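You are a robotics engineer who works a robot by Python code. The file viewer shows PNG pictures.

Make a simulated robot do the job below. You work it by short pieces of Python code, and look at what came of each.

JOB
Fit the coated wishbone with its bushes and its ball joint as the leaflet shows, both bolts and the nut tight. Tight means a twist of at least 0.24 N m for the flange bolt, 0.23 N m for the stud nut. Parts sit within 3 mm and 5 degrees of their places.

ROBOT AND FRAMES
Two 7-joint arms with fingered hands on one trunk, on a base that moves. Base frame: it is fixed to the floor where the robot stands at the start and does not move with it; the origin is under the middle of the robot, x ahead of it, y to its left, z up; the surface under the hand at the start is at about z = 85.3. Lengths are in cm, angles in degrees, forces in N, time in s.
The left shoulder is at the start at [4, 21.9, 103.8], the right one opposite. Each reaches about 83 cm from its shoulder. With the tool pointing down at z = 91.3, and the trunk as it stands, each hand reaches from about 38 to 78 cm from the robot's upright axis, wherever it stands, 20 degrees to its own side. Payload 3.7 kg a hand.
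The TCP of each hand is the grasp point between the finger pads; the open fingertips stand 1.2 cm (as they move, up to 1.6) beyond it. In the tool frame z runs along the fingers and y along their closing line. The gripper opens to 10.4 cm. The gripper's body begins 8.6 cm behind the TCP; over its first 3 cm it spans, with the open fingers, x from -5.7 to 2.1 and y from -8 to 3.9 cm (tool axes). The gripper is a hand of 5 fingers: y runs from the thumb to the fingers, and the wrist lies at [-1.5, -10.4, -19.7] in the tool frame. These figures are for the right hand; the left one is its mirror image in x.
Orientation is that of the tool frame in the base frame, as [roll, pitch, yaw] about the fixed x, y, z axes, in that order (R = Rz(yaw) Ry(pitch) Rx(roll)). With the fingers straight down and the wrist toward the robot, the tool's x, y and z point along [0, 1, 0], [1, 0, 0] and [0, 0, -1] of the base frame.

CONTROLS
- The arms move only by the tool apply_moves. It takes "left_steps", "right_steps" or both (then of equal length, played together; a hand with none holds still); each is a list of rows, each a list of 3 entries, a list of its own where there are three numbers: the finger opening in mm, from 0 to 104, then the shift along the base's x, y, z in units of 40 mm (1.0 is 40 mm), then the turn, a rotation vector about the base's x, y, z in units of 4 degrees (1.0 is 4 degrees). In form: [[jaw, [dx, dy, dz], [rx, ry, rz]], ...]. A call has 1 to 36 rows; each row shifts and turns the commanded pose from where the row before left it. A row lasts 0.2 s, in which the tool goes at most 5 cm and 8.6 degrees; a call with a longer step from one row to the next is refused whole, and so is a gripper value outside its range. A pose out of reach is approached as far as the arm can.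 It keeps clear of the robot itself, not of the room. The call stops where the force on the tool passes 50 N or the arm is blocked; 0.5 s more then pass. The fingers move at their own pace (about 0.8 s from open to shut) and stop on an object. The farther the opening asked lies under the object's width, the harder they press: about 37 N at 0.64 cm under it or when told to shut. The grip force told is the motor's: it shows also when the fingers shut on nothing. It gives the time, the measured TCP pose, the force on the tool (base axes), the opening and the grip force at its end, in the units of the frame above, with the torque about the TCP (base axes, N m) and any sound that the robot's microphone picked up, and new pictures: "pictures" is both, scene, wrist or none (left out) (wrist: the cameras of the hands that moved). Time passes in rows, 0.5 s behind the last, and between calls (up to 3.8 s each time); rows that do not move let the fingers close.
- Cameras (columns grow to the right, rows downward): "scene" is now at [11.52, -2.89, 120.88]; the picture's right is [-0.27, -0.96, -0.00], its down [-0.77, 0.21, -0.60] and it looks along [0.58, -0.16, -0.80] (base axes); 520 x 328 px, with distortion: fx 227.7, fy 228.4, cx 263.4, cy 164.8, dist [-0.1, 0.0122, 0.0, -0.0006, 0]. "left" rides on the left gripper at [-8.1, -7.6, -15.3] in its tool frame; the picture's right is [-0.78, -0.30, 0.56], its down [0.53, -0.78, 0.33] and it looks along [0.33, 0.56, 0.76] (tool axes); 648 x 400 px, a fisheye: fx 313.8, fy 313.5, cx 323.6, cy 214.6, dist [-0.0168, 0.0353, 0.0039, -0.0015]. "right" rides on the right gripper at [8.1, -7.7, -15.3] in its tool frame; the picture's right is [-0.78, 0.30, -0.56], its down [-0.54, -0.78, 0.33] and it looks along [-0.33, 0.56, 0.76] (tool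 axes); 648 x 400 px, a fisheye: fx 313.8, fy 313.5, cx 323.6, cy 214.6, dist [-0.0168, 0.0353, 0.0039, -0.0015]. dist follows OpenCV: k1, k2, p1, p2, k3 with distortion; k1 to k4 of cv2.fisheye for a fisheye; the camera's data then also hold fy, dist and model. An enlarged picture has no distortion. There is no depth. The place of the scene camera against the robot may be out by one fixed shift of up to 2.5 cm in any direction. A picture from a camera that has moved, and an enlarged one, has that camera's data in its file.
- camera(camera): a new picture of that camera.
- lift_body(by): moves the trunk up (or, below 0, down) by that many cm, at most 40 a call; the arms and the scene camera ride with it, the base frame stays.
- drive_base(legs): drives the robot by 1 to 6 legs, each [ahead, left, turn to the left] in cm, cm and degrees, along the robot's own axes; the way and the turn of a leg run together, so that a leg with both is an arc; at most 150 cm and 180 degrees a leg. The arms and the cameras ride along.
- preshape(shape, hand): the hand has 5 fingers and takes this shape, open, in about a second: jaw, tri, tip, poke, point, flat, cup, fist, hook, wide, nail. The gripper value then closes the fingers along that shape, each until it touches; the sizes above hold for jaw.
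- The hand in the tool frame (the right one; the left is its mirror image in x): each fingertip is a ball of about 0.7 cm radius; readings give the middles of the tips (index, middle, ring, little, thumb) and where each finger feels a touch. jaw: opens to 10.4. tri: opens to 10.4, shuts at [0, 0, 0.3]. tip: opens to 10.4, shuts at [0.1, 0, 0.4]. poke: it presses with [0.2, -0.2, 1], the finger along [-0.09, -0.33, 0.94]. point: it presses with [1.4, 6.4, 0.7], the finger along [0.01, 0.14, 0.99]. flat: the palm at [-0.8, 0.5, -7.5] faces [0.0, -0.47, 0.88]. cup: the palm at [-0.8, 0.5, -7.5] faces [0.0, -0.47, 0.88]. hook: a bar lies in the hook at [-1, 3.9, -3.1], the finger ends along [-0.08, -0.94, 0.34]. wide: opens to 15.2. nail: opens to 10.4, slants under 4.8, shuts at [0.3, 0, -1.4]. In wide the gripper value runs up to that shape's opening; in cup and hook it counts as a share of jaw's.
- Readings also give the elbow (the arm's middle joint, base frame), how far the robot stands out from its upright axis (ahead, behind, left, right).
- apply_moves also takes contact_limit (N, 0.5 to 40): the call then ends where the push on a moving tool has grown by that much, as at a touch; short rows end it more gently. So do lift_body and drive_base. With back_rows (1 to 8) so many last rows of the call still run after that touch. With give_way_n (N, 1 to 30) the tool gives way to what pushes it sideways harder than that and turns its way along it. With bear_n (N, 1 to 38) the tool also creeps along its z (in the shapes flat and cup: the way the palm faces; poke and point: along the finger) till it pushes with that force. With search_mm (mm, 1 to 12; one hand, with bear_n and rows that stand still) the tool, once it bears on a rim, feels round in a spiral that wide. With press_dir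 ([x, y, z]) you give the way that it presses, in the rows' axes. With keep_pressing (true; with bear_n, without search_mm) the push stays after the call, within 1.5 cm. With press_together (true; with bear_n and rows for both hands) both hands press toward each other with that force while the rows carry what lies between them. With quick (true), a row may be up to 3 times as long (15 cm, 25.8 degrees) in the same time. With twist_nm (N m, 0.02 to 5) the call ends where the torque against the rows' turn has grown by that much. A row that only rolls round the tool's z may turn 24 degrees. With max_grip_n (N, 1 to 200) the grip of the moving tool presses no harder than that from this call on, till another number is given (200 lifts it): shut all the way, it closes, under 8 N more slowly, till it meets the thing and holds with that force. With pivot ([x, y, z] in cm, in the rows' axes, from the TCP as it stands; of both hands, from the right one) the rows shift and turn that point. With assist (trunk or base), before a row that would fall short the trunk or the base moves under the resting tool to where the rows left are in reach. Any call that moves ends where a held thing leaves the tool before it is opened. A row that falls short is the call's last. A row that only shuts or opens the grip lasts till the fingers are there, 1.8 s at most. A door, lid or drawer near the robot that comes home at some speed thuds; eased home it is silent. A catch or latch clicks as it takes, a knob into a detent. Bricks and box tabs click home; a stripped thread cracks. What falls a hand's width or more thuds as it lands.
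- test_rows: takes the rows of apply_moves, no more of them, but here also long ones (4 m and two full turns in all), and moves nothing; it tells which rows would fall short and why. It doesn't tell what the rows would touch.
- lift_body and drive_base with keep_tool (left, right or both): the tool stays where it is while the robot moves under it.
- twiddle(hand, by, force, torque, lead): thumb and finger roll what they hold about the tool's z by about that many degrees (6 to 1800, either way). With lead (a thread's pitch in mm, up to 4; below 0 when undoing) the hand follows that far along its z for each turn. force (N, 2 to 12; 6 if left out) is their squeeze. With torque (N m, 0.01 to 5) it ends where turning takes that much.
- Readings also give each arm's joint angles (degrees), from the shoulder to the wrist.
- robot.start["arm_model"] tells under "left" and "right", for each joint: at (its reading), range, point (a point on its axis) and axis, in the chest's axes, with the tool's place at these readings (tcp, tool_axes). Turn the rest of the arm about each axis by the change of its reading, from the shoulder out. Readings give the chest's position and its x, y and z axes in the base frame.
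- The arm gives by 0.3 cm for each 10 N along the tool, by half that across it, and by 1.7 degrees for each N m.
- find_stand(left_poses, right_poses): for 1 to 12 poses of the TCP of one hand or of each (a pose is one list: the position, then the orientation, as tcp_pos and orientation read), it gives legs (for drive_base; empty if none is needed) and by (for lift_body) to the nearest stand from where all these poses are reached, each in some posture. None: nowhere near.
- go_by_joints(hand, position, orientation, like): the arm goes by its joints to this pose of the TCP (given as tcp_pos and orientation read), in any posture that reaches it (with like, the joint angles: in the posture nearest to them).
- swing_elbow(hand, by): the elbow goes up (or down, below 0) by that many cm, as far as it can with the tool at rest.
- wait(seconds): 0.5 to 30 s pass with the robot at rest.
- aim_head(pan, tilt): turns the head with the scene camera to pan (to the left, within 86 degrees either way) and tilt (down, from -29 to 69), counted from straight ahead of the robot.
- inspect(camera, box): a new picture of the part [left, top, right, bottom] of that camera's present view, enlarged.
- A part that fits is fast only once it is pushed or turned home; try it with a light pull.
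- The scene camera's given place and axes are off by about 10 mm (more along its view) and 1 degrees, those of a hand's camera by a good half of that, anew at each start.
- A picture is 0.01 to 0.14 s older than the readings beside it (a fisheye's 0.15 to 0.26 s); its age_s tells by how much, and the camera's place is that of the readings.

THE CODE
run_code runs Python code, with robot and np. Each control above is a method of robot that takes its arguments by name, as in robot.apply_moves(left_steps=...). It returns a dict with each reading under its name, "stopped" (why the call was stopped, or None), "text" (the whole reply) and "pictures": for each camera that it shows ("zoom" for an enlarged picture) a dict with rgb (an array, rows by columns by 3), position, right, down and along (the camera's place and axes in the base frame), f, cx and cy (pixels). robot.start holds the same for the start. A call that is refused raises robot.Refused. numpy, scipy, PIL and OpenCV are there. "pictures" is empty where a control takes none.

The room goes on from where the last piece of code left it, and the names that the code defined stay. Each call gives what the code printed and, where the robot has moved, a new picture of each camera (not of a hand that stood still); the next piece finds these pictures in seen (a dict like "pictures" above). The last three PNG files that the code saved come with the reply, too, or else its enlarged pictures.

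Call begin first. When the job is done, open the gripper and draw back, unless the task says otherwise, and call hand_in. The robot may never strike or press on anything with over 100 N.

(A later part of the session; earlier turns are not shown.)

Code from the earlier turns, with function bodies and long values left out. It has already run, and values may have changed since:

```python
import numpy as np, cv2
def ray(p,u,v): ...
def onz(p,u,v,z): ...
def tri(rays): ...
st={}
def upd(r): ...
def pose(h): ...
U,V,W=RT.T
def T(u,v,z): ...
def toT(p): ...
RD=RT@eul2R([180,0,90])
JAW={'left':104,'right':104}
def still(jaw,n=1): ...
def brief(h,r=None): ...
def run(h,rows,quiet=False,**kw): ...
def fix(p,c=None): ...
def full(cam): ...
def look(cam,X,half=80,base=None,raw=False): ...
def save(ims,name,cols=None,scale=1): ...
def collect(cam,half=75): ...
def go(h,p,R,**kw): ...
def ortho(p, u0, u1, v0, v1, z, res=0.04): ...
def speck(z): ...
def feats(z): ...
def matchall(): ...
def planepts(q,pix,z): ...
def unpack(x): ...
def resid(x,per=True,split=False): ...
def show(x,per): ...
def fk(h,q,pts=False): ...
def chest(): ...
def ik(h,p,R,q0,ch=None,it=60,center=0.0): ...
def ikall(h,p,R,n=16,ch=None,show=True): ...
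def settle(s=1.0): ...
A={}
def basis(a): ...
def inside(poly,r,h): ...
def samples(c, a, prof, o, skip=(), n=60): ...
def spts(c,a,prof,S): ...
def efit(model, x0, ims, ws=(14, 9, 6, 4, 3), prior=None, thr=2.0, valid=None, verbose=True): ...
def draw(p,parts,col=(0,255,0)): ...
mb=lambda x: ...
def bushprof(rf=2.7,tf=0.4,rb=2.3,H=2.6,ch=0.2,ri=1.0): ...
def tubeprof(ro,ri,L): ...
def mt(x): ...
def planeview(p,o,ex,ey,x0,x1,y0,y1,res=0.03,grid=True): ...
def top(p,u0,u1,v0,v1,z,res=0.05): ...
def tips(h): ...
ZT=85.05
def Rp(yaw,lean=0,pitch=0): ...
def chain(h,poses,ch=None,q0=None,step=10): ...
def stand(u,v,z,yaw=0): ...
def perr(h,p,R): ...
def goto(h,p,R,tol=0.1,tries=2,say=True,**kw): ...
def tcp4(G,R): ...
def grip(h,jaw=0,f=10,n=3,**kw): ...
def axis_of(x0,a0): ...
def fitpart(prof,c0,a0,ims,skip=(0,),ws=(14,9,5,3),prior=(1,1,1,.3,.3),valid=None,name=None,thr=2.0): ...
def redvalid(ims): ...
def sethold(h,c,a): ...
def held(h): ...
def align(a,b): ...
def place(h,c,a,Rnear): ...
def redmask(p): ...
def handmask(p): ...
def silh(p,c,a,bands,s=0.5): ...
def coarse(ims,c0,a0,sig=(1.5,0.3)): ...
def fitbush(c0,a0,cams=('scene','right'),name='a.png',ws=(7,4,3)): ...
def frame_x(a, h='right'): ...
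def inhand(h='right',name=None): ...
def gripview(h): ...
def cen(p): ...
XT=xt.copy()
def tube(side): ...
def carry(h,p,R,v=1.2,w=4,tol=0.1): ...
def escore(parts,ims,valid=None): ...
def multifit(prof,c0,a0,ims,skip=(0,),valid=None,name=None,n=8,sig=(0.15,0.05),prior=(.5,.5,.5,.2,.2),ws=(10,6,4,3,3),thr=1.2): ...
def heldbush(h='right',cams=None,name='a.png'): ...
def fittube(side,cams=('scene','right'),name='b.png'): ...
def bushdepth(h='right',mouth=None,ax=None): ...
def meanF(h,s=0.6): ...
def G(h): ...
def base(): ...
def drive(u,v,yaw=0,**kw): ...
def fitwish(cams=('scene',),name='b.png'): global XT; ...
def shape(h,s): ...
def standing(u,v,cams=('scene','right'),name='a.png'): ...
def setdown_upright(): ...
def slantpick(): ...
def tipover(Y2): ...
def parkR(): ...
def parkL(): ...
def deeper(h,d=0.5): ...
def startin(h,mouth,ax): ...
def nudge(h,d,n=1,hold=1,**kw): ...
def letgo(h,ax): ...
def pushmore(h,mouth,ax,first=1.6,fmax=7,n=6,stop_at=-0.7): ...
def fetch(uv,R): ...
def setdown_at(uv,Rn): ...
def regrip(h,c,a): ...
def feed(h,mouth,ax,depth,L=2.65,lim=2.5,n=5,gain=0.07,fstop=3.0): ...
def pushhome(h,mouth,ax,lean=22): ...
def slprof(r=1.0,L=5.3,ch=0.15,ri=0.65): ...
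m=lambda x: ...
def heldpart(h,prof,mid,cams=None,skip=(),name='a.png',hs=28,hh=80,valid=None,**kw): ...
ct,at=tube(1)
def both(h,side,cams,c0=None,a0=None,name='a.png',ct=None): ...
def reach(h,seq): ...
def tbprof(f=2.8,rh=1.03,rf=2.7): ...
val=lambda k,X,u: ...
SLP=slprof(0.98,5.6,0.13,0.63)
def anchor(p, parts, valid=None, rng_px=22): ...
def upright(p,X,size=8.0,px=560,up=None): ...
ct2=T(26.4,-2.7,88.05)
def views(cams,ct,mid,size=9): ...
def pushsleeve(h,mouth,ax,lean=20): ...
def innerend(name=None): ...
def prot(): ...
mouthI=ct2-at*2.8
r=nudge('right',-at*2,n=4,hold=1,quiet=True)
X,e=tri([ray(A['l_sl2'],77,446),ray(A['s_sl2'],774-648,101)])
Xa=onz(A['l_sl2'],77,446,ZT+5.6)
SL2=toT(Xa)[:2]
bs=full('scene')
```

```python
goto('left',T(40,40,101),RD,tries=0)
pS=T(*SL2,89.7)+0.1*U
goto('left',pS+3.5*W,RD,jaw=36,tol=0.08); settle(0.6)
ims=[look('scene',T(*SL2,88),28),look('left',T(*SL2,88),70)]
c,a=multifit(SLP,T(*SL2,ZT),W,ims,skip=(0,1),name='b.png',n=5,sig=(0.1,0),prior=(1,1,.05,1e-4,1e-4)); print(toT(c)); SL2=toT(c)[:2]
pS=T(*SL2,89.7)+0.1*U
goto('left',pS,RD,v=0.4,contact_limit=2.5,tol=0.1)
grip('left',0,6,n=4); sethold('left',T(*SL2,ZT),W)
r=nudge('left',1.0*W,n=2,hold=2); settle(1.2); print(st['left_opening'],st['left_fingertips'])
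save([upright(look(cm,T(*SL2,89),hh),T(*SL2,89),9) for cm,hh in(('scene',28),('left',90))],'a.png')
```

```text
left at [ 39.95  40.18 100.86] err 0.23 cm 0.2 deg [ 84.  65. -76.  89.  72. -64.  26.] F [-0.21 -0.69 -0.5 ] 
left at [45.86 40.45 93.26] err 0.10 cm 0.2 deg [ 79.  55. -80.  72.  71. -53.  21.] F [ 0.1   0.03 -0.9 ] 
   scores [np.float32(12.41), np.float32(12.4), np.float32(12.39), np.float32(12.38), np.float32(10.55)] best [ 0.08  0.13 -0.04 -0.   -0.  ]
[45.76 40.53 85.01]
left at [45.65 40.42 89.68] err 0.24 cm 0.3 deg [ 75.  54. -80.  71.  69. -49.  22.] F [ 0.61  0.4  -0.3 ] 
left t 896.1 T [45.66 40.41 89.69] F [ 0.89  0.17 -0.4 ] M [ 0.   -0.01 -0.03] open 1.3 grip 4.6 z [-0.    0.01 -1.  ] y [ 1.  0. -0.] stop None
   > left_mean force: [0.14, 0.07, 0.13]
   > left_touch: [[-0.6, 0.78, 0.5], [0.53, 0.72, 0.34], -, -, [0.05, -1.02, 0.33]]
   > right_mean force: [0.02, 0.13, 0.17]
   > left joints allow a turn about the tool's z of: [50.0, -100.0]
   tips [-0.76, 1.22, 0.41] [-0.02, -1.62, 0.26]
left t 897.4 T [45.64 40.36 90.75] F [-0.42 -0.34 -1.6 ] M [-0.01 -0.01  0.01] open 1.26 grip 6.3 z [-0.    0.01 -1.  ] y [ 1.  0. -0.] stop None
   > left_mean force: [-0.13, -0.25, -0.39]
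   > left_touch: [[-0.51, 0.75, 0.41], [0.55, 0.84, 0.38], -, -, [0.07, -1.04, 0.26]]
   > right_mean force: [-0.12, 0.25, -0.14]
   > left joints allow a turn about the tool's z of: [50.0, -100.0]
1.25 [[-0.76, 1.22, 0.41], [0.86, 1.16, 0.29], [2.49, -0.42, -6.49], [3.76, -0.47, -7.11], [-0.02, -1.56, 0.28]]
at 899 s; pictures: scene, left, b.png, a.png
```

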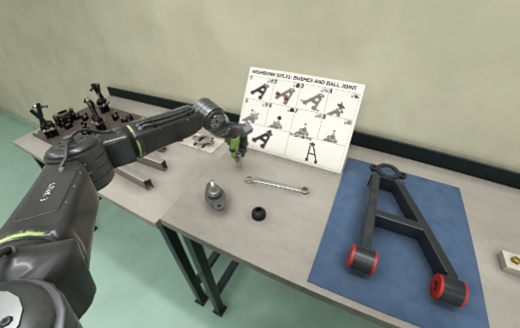

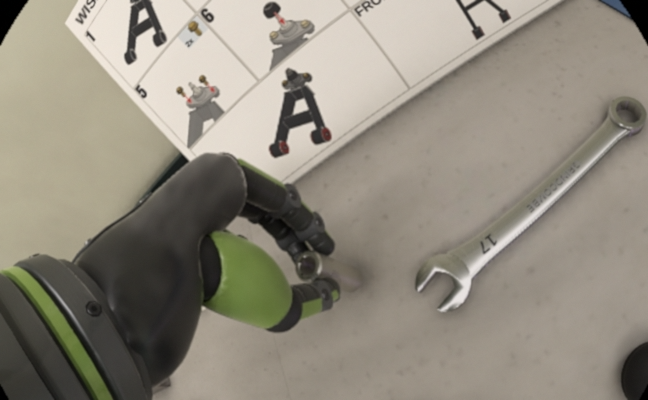

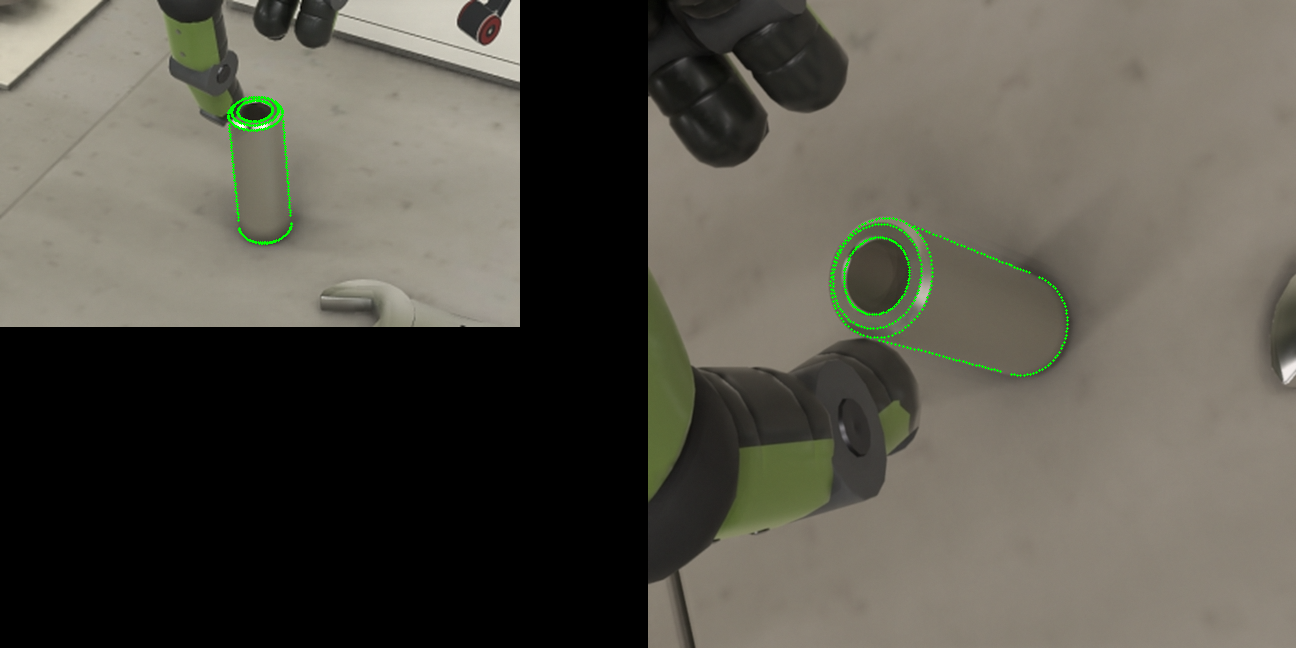

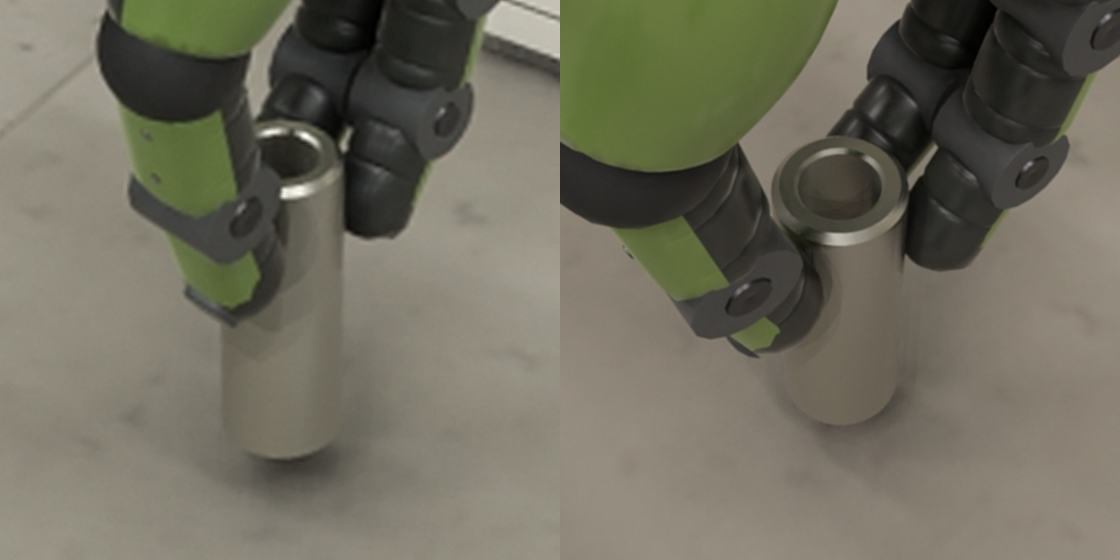

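```python
c,a=heldpart('left',SLP,2.7,skip=(0,1),name=None,sig=(0.1,0.02))
carry('left',T(45,36,93),RD,tol=1,v=1.5)
carry('left',T(40,16,96.5),RD,tol=1,v=2)
goto('right',T(24,-42,108),RD,tries=0)
drive(-24,-22); brief('left'); print(toT(pose('right')[0]))
SR=np.array([24.8,-39.0])
pS,RS=place('left',T(*SR,ZT+0.5),W,Rp(-30))
if reach('left',[(T(29,-28,96.5),Rp(-15)),(pS+3*W,RS),(pS,RS)]):
    carry('left',T(29,-28,96.5),Rp(-15),tol=1,v=2); carry('left',pS+2*W,RS,tol=1,v=1.5); carry('left',pS,RS)
    upd(robot.aim_head(pan=-15,tilt=42)); settle(0.8)
    c,a=heldpart('left',SLP,2.7,cams=('scene','left','right'),skip=(0,1),sig=(0.1,0.02))
```

```text
scores [np.float32(11.46), np.float32(11.44), np.float32(11.41), np.float32(9.76), np.float32(9.57), np.float32(9.53), np.float32(9.27), np.float32(9.08)] best [-0.06 -0.01 -0.   -0.    0.01]
part [45.68 40.44 86.09] [-0.01 -0.01  1.  ] in tool [0.07 0.05 4.64] [-0.   -0.01 -1.  ]
left at [44.95 36.13 92.96] err 0.15 cm 0.2 deg [ 79.  54. -82.  79.  66. -55.  31.] F [-0.27  0.54 -0.6 ] 
left at [40.15 15.86 96.6 ] err 0.23 cm 0.3 deg [ 84.  39. -84.  98.  53. -74.  63.] F [-0.14  0.79 -0.3 ] 
   opening changed 1.25 1.15
right at [ 24.09 -41.96 107.96] err 0.11 cm 0.2 deg [ 73.  94. -54. 114.  85. -72.  22.] F [-0.63  0.02  0.8 ] 
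base (array([-23.43, -21.8 ]), 0.3999999999999986) None
   > left_touch: [[-0.62, 0.66, 0.48], [0.61, 0.8, 0.44], -, -, [0.03, -1.02, 0.31]]
left t 907.9 T [33.6  -7.44 96.67] F [ 0.16  0.15 -0.1 ] M [0.01 0.   0.03] open 1.15 grip 6.2 z [ 0. -0. -1.] y [1. 0. 0.] stop None
[ 17.82 -65.31 107.86]
every row is in reach
left fingertips at the last pose, as now bent (base frame): [[12.5, -46.1, 89.8], [13.8, -44.8, 89.8], [13.9, -42.6, 96.7], [14.7, -41.7, 97.3], [11.1, -43.5, 89.9]]
left at [ 29.17 -27.95  96.7 ] err 0.26 cm 0.3 deg [ 85.  12. -86.  92.  51. -78.  67.] F [ 0.25 -0.13 -0.5 ] 
left at [ 24.52 -39.06  91.9 ] err 0.39 cm 0.4 deg [ 80.  -3. -89.  82.  49. -69.  60.] F [-1.15 -0.35 -1.1 ] 
left at [ 24.7  -39.07  90.26] err 0.11 cm 0.4 deg [ 79.  -3. -91.  80.  48. -68.  61.] F [-0.77 -0.23  0.  ] 
   scores [np.float32(8.49), np.float32(8.36), np.float32(8.29), np.float32(8.29), np.float32(8.15), np.float32(8.11), np.float32(8.06), np.float32(7.85)] best [ 0.12 -0.2  -0.12  0.04 -0.  ]
part [ 24.89 -39.17  85.51] [-0.01  0.04  1.  ] in tool [0.02 0.27 4.76] [ 0.03 -0.04 -1.  ]
at 918 s; pictures: scene, right, left, a.png
```

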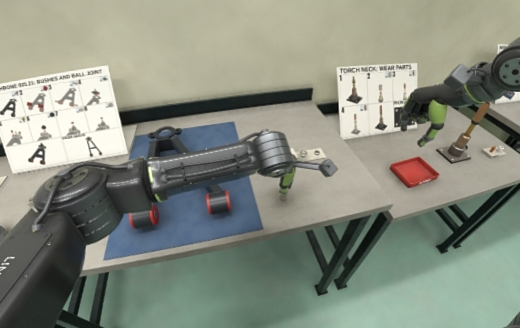

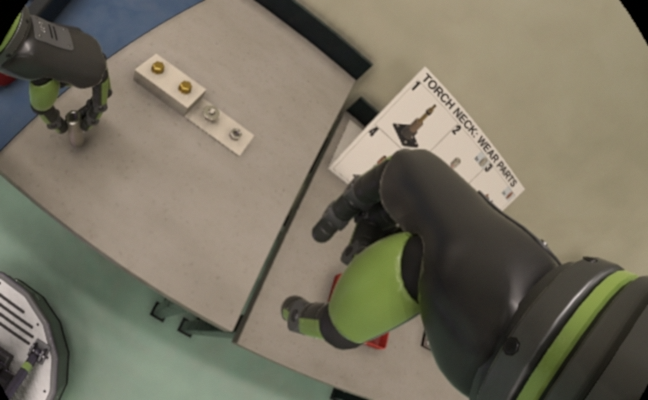

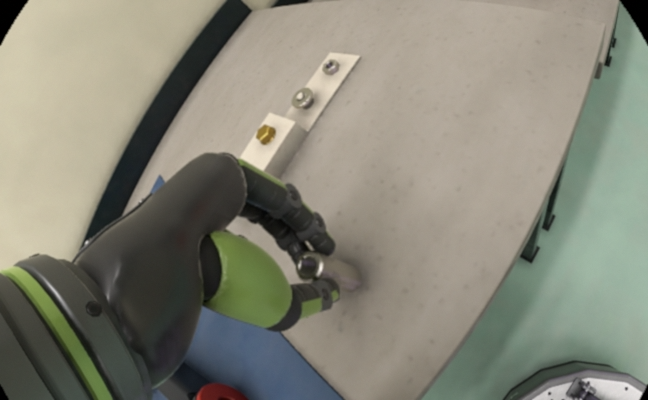

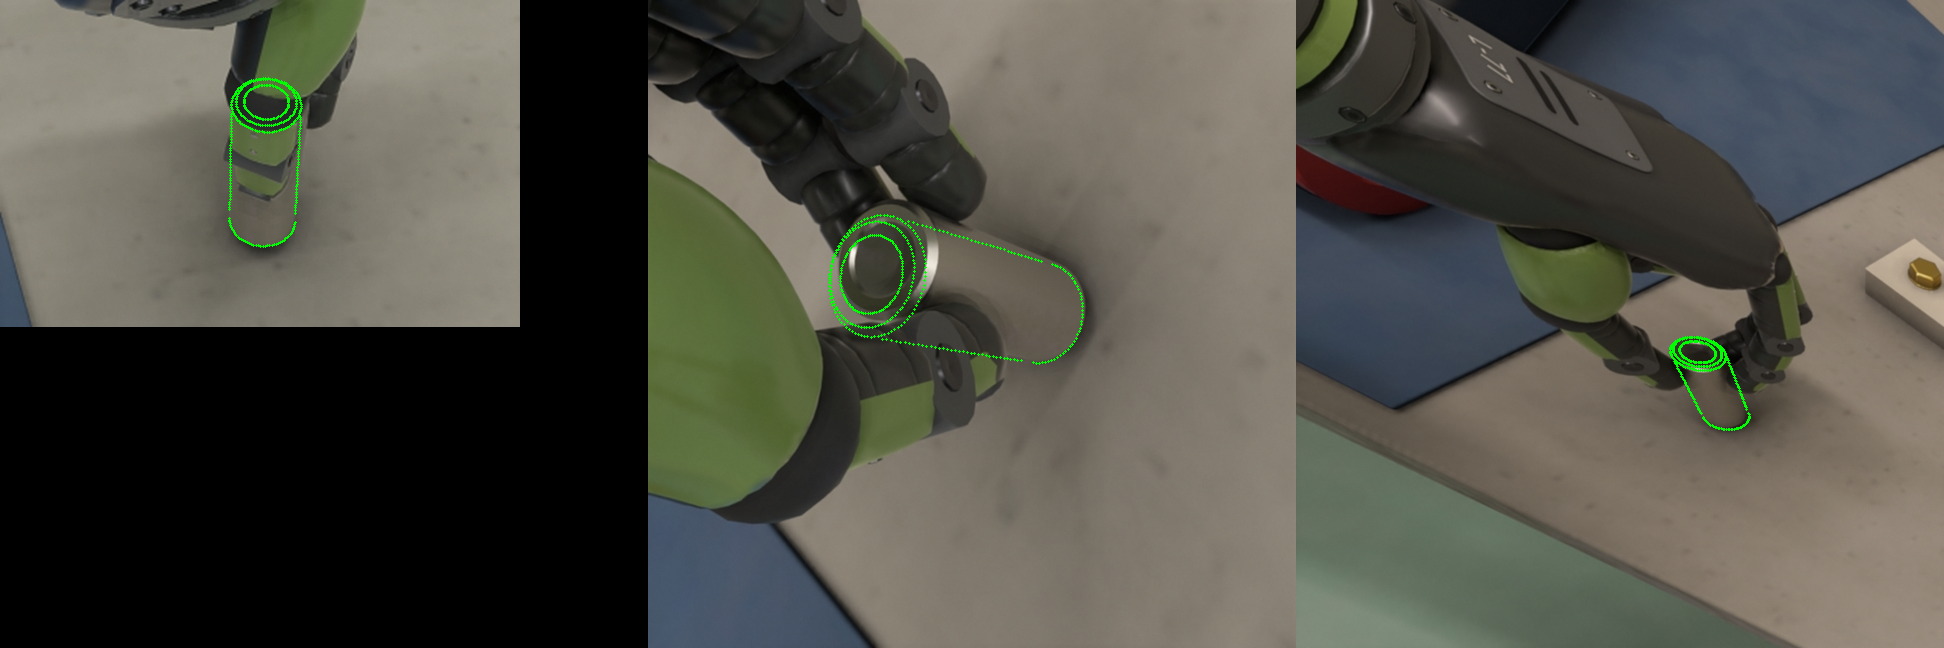

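```python
import inspect as _i
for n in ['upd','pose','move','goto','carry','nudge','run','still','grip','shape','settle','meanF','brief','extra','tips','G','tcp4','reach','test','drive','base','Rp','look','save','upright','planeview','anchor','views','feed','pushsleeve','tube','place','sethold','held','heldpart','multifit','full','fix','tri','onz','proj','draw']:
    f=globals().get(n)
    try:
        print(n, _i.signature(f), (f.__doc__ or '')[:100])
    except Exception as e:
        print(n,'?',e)
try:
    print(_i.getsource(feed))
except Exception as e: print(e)
print(list(st.keys()))
```

```text
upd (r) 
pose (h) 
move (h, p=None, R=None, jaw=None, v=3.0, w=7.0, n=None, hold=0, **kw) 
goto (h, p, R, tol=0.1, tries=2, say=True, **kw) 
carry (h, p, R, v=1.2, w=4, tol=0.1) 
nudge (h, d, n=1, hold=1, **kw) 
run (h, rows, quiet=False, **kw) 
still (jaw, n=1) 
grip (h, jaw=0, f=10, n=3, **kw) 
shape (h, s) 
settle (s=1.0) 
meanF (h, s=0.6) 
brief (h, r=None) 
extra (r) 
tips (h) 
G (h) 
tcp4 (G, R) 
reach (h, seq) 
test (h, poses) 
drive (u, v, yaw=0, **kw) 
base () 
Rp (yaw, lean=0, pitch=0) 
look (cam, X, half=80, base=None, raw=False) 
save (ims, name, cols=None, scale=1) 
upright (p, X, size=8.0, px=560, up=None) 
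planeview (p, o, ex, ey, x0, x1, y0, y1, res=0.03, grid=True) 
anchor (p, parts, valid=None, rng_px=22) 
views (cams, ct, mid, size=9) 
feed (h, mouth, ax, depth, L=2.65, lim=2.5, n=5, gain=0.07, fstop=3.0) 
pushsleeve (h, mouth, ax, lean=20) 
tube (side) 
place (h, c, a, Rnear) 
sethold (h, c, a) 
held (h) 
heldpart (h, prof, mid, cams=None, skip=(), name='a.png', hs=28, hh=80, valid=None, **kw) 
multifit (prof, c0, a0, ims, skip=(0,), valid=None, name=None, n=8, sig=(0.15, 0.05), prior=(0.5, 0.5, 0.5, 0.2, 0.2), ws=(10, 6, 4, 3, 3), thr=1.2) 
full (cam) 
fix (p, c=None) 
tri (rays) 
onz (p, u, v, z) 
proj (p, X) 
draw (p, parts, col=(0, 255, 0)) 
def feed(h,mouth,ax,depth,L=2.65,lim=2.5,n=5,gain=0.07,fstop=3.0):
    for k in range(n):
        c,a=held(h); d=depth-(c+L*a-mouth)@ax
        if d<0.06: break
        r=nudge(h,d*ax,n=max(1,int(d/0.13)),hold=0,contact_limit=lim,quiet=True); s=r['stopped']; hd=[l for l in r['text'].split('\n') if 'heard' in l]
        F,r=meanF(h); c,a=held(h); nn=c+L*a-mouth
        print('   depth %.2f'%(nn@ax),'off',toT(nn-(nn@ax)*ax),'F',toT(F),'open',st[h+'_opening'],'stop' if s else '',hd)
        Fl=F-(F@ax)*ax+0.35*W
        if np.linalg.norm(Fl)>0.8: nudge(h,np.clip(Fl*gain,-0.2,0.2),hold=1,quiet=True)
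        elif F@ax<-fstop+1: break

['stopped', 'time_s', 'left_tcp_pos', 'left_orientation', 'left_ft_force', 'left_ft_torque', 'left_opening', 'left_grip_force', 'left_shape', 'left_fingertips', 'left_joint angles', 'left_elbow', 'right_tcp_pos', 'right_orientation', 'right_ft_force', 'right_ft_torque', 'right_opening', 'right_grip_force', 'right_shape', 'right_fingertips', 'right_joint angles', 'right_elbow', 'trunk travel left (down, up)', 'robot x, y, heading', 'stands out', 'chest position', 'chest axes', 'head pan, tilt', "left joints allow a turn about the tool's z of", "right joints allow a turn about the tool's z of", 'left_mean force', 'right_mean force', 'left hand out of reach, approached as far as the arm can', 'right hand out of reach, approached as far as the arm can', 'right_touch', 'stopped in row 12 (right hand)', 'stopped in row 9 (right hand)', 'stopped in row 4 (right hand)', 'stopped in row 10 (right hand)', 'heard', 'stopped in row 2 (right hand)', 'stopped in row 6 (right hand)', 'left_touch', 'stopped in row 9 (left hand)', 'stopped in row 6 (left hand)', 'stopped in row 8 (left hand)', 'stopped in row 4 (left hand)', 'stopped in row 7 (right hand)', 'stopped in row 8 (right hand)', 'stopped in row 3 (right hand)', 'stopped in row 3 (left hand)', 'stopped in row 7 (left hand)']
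at 918 s; pictures: none, as the robot has not moved
```

```python
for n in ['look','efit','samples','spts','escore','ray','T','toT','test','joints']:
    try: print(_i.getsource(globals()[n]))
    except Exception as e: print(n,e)
print(XT, toT(ct2), toT(SR))
```

```text
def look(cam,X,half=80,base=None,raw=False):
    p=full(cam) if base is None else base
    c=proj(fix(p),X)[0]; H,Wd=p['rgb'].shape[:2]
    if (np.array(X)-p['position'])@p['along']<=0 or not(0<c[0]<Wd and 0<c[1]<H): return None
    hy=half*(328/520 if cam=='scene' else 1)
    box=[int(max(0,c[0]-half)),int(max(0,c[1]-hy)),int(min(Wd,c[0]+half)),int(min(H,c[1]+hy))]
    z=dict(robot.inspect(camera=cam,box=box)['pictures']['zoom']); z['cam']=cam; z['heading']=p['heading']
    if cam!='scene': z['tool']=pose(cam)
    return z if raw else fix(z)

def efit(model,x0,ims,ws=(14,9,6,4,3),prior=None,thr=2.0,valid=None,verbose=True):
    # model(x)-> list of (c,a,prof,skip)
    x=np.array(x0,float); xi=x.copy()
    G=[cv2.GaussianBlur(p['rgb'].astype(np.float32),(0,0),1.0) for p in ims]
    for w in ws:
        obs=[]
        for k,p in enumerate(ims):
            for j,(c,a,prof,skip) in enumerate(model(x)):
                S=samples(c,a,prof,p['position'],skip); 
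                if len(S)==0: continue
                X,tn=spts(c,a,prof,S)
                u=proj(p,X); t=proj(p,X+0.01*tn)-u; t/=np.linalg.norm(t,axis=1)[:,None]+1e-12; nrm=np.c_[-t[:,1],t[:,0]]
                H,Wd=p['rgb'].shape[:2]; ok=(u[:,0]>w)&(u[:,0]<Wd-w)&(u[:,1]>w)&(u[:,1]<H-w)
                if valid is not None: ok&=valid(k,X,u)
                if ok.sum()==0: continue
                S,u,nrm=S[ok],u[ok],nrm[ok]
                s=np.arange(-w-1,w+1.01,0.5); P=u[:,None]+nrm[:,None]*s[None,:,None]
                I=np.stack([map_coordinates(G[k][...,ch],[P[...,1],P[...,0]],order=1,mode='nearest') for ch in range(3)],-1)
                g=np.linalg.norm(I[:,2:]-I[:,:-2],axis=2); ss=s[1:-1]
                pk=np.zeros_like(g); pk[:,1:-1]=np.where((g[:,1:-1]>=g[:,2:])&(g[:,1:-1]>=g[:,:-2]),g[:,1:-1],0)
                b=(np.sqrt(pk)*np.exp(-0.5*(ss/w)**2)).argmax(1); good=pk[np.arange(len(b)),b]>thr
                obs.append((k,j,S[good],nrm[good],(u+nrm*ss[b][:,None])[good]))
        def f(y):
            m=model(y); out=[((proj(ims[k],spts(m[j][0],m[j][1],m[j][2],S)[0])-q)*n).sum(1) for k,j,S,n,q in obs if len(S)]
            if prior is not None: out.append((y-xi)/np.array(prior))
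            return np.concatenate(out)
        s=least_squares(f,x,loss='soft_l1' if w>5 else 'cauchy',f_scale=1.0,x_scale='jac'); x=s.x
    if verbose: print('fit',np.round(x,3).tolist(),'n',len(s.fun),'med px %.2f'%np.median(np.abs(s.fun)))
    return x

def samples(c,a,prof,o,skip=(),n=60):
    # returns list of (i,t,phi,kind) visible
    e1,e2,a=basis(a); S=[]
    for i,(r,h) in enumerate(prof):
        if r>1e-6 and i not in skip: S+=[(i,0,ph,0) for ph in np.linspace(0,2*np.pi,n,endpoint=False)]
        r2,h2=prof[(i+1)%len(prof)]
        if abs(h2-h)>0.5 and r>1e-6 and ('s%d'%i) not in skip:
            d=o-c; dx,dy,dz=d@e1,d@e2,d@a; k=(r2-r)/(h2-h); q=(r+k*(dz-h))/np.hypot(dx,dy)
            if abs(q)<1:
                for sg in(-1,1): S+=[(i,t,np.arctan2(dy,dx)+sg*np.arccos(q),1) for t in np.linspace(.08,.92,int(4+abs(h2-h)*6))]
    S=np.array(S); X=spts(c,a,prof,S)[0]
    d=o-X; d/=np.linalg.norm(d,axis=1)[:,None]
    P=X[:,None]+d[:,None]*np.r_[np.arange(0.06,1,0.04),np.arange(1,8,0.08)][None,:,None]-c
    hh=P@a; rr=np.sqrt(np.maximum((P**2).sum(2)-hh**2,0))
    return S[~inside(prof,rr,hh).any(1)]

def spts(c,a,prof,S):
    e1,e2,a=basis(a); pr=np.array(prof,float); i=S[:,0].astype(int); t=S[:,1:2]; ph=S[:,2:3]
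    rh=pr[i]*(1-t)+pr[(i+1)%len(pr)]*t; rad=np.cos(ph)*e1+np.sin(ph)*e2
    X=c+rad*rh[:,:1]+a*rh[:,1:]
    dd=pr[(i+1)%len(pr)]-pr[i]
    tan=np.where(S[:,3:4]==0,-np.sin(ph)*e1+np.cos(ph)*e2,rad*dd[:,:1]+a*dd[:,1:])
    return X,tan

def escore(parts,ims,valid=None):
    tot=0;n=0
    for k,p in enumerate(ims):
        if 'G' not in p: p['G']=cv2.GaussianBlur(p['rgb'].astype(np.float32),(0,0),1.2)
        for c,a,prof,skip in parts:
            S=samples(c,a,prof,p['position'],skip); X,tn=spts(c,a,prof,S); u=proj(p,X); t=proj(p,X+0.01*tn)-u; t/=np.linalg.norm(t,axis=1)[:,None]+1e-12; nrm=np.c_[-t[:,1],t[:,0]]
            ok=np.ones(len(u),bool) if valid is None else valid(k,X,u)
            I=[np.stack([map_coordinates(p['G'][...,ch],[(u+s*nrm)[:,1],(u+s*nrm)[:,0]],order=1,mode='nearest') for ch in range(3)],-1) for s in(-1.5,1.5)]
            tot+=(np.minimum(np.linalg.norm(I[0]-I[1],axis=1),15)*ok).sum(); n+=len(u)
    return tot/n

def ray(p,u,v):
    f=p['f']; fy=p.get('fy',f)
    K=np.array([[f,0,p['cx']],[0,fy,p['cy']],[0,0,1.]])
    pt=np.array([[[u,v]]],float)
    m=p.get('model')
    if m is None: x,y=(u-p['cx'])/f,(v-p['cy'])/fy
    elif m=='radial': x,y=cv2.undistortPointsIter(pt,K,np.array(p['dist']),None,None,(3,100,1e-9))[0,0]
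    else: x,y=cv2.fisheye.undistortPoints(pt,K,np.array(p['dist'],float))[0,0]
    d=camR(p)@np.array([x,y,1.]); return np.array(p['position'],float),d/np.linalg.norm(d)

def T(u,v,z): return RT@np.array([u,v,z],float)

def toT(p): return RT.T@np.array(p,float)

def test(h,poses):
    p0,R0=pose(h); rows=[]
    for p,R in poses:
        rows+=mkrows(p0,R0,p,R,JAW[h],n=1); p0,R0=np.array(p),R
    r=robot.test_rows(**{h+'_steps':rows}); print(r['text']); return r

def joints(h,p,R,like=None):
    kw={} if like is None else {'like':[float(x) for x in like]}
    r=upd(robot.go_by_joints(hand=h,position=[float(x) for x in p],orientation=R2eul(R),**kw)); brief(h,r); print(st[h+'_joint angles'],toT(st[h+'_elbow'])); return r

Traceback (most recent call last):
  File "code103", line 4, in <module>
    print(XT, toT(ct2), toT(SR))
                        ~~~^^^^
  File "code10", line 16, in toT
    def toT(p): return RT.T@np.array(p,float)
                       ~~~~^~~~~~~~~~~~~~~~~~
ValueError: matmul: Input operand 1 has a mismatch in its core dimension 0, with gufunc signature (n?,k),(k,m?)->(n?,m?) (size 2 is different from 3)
at 918 s; pictures: none, as the robot has not moved
```

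```python
h='left'
print(XT, toT(ct2), SR, JAW)
F0,r=meanF(h); print(toT(F0)); brief(h)
r=nudge(h,-0.75*W,n=8,hold=0,contact_limit=1.5)
F,r=meanF(h); print(toT(F)); brief(h)
Xs=T(24.8,-39.1,ZT+2.8)
ims=[look('scene',Xs,28),look('left',Xs,80),look('right',Xs,60)]
save([upright(i,Xs,10,450) for i in ims if i is not None],'a.png')
```

```text
[ 26.28 -12.15  88.1   -0.95  18.94   2.76   2.42   4.4 ] [26.4  -2.7  88.05] [ 24.8 -39. ] {'left': 0.0, 'right': 40.0}
[-0.04  0.12 -0.77]
left t 918.2 T [ 24.7  -39.07  90.27] F [-0.19 -0.06 -1.1 ] M [ 0.01  0.   -0.01] open 1.15 grip 5.6 z [-0.01  0.   -1.  ] y [ 0.87 -0.49 -0.01] stop None
left t 920.0 T [ 24.85 -39.17  89.64] F [0.44 0.97 0.8 ] M [-0.   -0.02  0.01] open 1.15 grip 5.8 z [-0.01  0.   -1.  ] y [ 0.87 -0.49 -0.01] stop stopped in row 7 (left hand): the force on the tool changed by as much as was asked; the commanded pose now lies on the row's line, as far along as the tool got
   > left_touch: [[-0.61, 0.65, 0.44], [0.59, 0.74, 0.38], -, -, [-0.08, -0.97, 0.31]]
   > left joints allow a turn about the tool's z of: [90.0, -50.0]
   > stopped in row 7 (left hand): the force on the tool changed by as much as was asked; the commanded pose now lies on the row's line, as far along as the tool got
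[0.41 0.16 0.23]
left t 920.6 T [ 24.84 -39.18  89.63] F [ 0.91 -0.24  0.4 ] M [-0.03 -0.02  0.04] open 1.3 grip 6.4 z [-0.01  0.   -1.  ] y [ 0.87 -0.49 -0.01] stop None
at 921 s; pictures: scene, left, a.png
```

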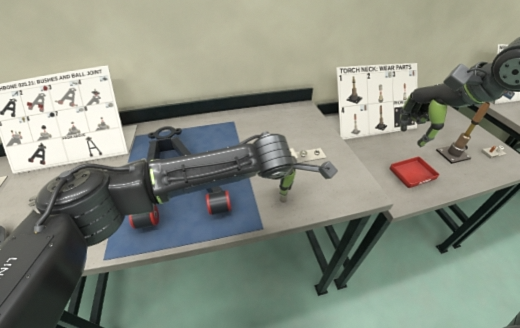

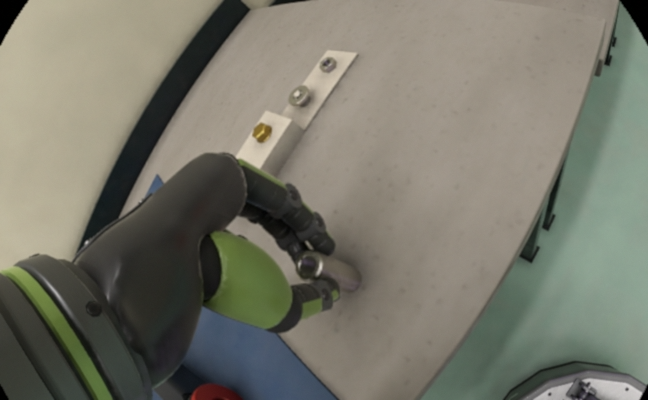

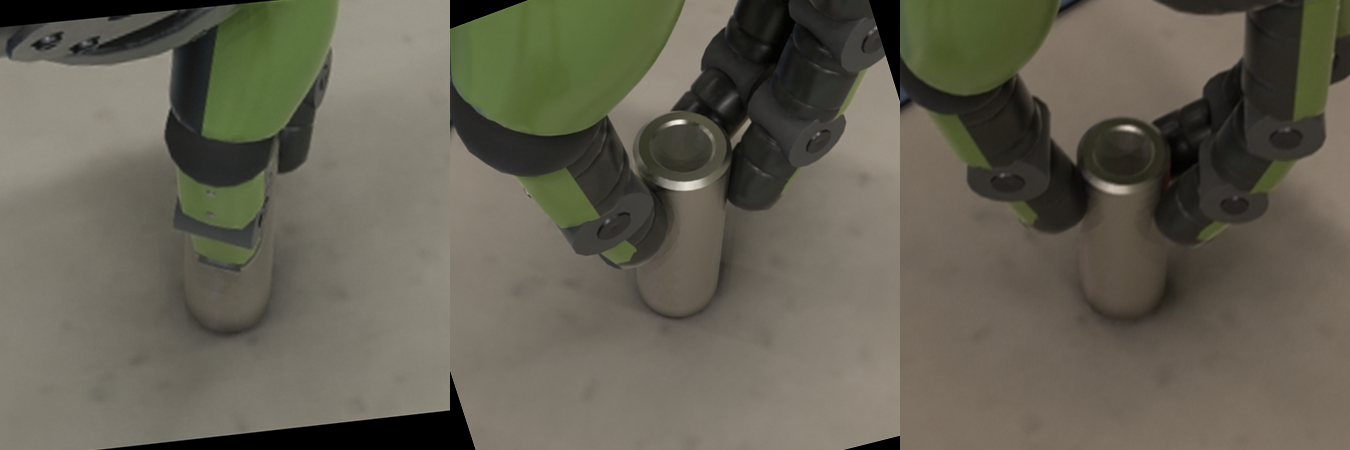

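```python
h='left'
run(h,still(18,2)+still(26,2)+still(36,3))
p,R=pose(h)
goto(h,p+6*W,R,v=1.0,tries=0)
settle(0.6)
ims=[look('scene',Xs,28),look('left',Xs,80),look('right',Xs,60)]
c,a=multifit(SLP,T(24.85,-39.15,ZT),W,ims,skip=(),name='a.png',prior=(.5,.5,.05,.01,.01),sig=(0.15,0.0))
print(toT(c),toT(a)); S2=c.copy()
```

```text
left t 923.0 T [ 24.83 -39.18  89.63] F [ 0.37 -0.52  0.6 ] M [ 0.   -0.01 -0.02] open 3.59 grip 0.0 z [-0.01  0.   -1.  ] y [ 0.87 -0.49 -0.01] stop None
   > left_mean force: [0.16, 0.05, 0.15]
   > right_mean force: [0.18, -0.04, -0.1]
   > left joints allow a turn about the tool's z of: [90.0, -50.0]
left at [ 24.84 -39.22  95.73] err 0.11 cm 0.0 deg [ 84.  -3. -86.  82.  53. -73.  59.] F [ 0.32  0.31 -0.2 ] 
   scores [np.float32(11.12), np.float32(11.0), np.float32(10.96), np.float32(10.94), np.float32(10.86), np.float32(10.74), np.float32(9.83), np.float32(9.23)] best [-0.12  0.04  0.04 -0.   -0.01]
[ 24.73 -39.15  85.09] [0.02 0.   1.  ]
at 925 s; pictures: scene, left, a.png
```

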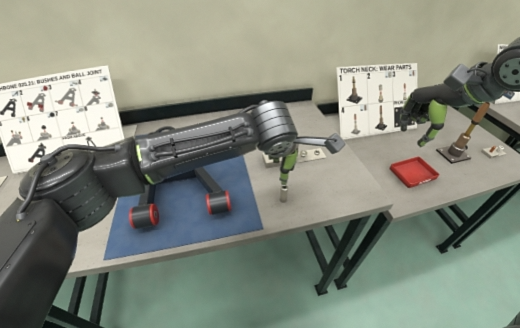

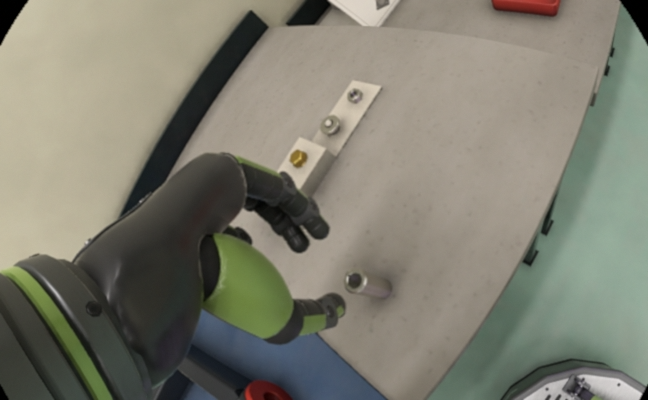

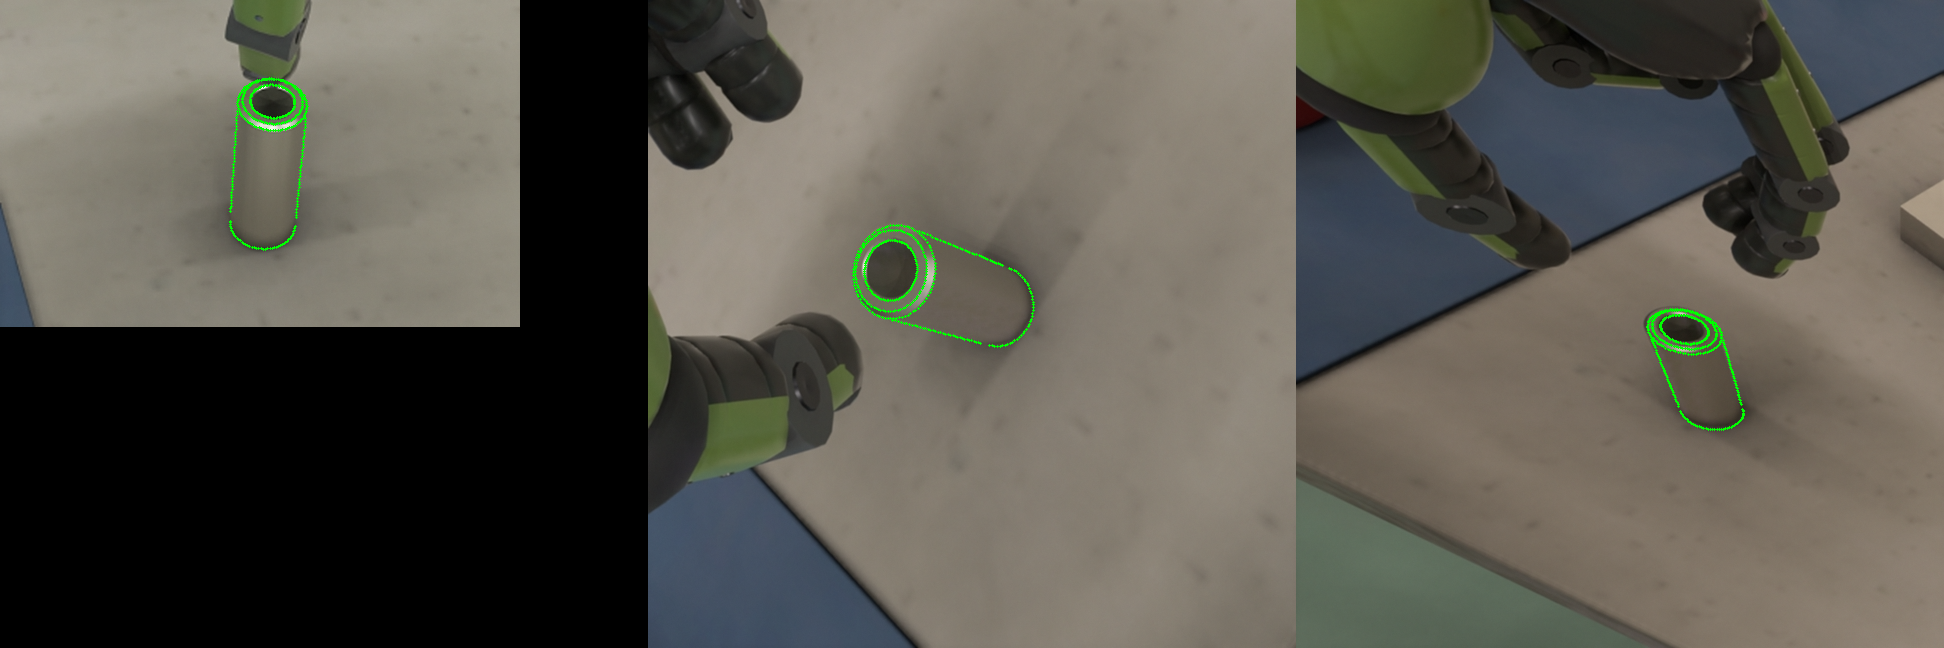

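```python
h='left'
p,R=pose(h)
goto(h,p+4*W+2*U,R,v=1.5,tries=0)
settle(0.6)
b=full('left')
A['l_b1']=look('left',T(40.5,-42,87.5),45,b); A['l_w1']=look('left',T(40.5,-52,86),45,b)
save([A['l_b1'],A['l_w1']],'a.png')
import linecache
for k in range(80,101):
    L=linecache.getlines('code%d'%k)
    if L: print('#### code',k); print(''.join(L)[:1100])
```

```text
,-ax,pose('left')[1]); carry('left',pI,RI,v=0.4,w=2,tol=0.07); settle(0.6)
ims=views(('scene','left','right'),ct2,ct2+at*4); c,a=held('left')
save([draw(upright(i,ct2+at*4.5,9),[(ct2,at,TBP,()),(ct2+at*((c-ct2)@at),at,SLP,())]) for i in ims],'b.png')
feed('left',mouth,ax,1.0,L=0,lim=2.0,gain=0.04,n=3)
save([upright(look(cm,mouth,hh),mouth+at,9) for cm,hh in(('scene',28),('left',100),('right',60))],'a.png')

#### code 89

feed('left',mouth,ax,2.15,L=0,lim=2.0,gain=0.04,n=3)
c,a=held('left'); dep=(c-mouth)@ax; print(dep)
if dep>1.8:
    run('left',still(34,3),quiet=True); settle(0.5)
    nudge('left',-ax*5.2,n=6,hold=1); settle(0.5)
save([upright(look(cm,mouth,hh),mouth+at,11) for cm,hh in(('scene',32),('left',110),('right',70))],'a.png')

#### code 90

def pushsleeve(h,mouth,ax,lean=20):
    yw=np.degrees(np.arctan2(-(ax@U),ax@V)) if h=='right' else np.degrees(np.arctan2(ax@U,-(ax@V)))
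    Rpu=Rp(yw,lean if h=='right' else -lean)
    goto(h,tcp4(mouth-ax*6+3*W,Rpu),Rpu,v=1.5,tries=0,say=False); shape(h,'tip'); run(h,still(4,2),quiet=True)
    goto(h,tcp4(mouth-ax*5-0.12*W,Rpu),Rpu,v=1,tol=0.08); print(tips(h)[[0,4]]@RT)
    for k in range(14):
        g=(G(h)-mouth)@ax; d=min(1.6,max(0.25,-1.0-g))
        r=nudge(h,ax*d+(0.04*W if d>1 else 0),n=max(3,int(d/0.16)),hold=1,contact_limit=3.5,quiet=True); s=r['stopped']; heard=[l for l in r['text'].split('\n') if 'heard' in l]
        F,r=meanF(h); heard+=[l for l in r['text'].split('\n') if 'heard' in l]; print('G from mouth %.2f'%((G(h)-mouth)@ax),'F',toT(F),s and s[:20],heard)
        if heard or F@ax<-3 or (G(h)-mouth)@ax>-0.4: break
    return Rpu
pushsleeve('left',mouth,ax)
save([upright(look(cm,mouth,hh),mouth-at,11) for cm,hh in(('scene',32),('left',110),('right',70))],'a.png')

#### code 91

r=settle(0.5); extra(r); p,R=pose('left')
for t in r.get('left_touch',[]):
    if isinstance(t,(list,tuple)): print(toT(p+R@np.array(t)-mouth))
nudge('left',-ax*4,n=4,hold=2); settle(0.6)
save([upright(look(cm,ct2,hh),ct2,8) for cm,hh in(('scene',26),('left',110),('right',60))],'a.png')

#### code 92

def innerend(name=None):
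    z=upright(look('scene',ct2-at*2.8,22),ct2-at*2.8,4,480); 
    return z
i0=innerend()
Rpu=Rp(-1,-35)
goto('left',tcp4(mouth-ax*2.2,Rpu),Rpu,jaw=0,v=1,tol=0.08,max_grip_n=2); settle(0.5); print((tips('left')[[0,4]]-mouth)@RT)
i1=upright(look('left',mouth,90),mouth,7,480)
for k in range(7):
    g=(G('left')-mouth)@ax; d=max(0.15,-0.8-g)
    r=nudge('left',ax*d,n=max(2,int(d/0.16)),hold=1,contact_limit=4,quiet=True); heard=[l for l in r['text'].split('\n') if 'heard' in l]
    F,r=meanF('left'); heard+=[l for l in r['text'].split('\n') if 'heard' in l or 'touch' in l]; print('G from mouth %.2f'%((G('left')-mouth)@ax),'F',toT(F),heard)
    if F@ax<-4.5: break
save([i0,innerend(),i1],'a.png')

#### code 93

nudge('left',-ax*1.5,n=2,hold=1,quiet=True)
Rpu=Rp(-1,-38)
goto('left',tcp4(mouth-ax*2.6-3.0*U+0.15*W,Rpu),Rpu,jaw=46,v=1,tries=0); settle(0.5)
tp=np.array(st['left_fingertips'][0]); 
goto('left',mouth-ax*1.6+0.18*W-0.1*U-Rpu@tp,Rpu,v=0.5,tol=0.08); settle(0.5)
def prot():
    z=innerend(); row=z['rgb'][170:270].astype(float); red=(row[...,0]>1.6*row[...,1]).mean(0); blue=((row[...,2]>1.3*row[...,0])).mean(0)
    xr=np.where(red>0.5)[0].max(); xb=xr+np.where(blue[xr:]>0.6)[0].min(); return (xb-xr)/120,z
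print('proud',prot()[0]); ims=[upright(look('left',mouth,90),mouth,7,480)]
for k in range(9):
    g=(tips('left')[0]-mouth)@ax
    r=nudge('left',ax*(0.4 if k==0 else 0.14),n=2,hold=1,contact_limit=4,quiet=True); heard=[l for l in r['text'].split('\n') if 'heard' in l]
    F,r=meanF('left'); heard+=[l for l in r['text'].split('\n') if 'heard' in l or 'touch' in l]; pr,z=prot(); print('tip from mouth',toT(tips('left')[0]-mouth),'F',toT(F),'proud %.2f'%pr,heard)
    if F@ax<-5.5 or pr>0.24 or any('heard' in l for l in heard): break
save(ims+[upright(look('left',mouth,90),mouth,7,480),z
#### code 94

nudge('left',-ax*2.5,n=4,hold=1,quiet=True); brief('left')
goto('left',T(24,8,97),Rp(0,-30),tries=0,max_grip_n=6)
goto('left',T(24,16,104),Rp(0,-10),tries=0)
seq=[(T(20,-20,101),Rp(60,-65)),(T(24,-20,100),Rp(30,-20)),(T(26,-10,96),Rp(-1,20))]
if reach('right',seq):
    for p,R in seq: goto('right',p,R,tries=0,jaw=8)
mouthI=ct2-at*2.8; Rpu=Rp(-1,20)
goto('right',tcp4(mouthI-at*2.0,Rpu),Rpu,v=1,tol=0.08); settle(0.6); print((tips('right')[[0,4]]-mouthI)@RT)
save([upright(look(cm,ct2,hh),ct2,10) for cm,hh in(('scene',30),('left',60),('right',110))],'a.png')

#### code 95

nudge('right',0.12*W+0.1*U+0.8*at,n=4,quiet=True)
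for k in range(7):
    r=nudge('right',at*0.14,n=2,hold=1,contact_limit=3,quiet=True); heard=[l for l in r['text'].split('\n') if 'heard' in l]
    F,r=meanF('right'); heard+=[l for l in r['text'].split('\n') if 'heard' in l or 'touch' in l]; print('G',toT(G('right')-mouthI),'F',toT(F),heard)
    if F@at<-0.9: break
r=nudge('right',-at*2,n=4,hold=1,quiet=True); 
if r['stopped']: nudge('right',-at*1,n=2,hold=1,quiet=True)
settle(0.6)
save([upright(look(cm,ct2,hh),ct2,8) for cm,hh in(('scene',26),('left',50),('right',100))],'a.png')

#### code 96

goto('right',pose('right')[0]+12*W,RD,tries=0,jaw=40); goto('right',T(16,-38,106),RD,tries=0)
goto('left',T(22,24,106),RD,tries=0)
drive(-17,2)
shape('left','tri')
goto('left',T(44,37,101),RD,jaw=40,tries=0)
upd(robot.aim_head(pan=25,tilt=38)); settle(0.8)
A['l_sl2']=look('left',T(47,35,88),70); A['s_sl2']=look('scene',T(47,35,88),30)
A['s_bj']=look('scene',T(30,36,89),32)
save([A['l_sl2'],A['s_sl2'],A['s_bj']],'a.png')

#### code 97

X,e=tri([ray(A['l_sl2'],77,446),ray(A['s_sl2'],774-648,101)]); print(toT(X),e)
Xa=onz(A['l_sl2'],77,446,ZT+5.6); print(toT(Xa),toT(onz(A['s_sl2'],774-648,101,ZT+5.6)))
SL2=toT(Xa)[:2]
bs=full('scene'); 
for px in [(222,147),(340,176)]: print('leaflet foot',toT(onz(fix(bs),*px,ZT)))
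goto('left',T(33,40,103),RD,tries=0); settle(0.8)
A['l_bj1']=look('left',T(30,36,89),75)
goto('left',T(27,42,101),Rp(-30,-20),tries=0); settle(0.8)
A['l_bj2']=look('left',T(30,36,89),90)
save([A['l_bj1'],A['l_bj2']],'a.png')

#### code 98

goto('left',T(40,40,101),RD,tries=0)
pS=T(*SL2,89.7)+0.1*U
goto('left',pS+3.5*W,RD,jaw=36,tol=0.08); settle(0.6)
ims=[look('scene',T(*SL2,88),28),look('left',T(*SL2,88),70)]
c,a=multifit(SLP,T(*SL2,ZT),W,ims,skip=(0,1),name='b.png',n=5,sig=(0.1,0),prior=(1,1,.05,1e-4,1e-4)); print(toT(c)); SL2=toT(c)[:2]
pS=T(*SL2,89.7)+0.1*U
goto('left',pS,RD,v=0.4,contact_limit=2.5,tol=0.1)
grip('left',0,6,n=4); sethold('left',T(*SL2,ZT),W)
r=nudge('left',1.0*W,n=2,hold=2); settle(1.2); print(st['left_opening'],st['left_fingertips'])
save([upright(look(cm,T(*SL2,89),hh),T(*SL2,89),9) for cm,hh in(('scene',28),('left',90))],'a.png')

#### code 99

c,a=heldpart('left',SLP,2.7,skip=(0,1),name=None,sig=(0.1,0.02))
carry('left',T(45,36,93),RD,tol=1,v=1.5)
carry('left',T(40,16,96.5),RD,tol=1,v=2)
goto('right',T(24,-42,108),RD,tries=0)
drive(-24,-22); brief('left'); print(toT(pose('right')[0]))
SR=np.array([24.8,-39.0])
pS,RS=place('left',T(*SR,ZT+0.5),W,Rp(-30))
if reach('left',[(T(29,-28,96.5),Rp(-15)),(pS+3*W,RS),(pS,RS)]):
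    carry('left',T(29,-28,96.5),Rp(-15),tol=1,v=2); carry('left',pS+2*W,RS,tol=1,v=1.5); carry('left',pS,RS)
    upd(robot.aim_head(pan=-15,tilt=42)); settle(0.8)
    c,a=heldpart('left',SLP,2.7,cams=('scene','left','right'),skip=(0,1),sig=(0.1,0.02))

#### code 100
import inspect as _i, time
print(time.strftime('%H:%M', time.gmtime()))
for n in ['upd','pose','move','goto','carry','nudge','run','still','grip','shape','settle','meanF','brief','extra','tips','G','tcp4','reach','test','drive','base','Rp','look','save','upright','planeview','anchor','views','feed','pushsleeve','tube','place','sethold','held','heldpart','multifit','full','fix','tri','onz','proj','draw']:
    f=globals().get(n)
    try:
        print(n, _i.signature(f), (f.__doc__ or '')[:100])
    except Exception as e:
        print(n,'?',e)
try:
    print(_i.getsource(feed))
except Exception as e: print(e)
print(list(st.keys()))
at 927 s; pictures: scene, left, a.png
```

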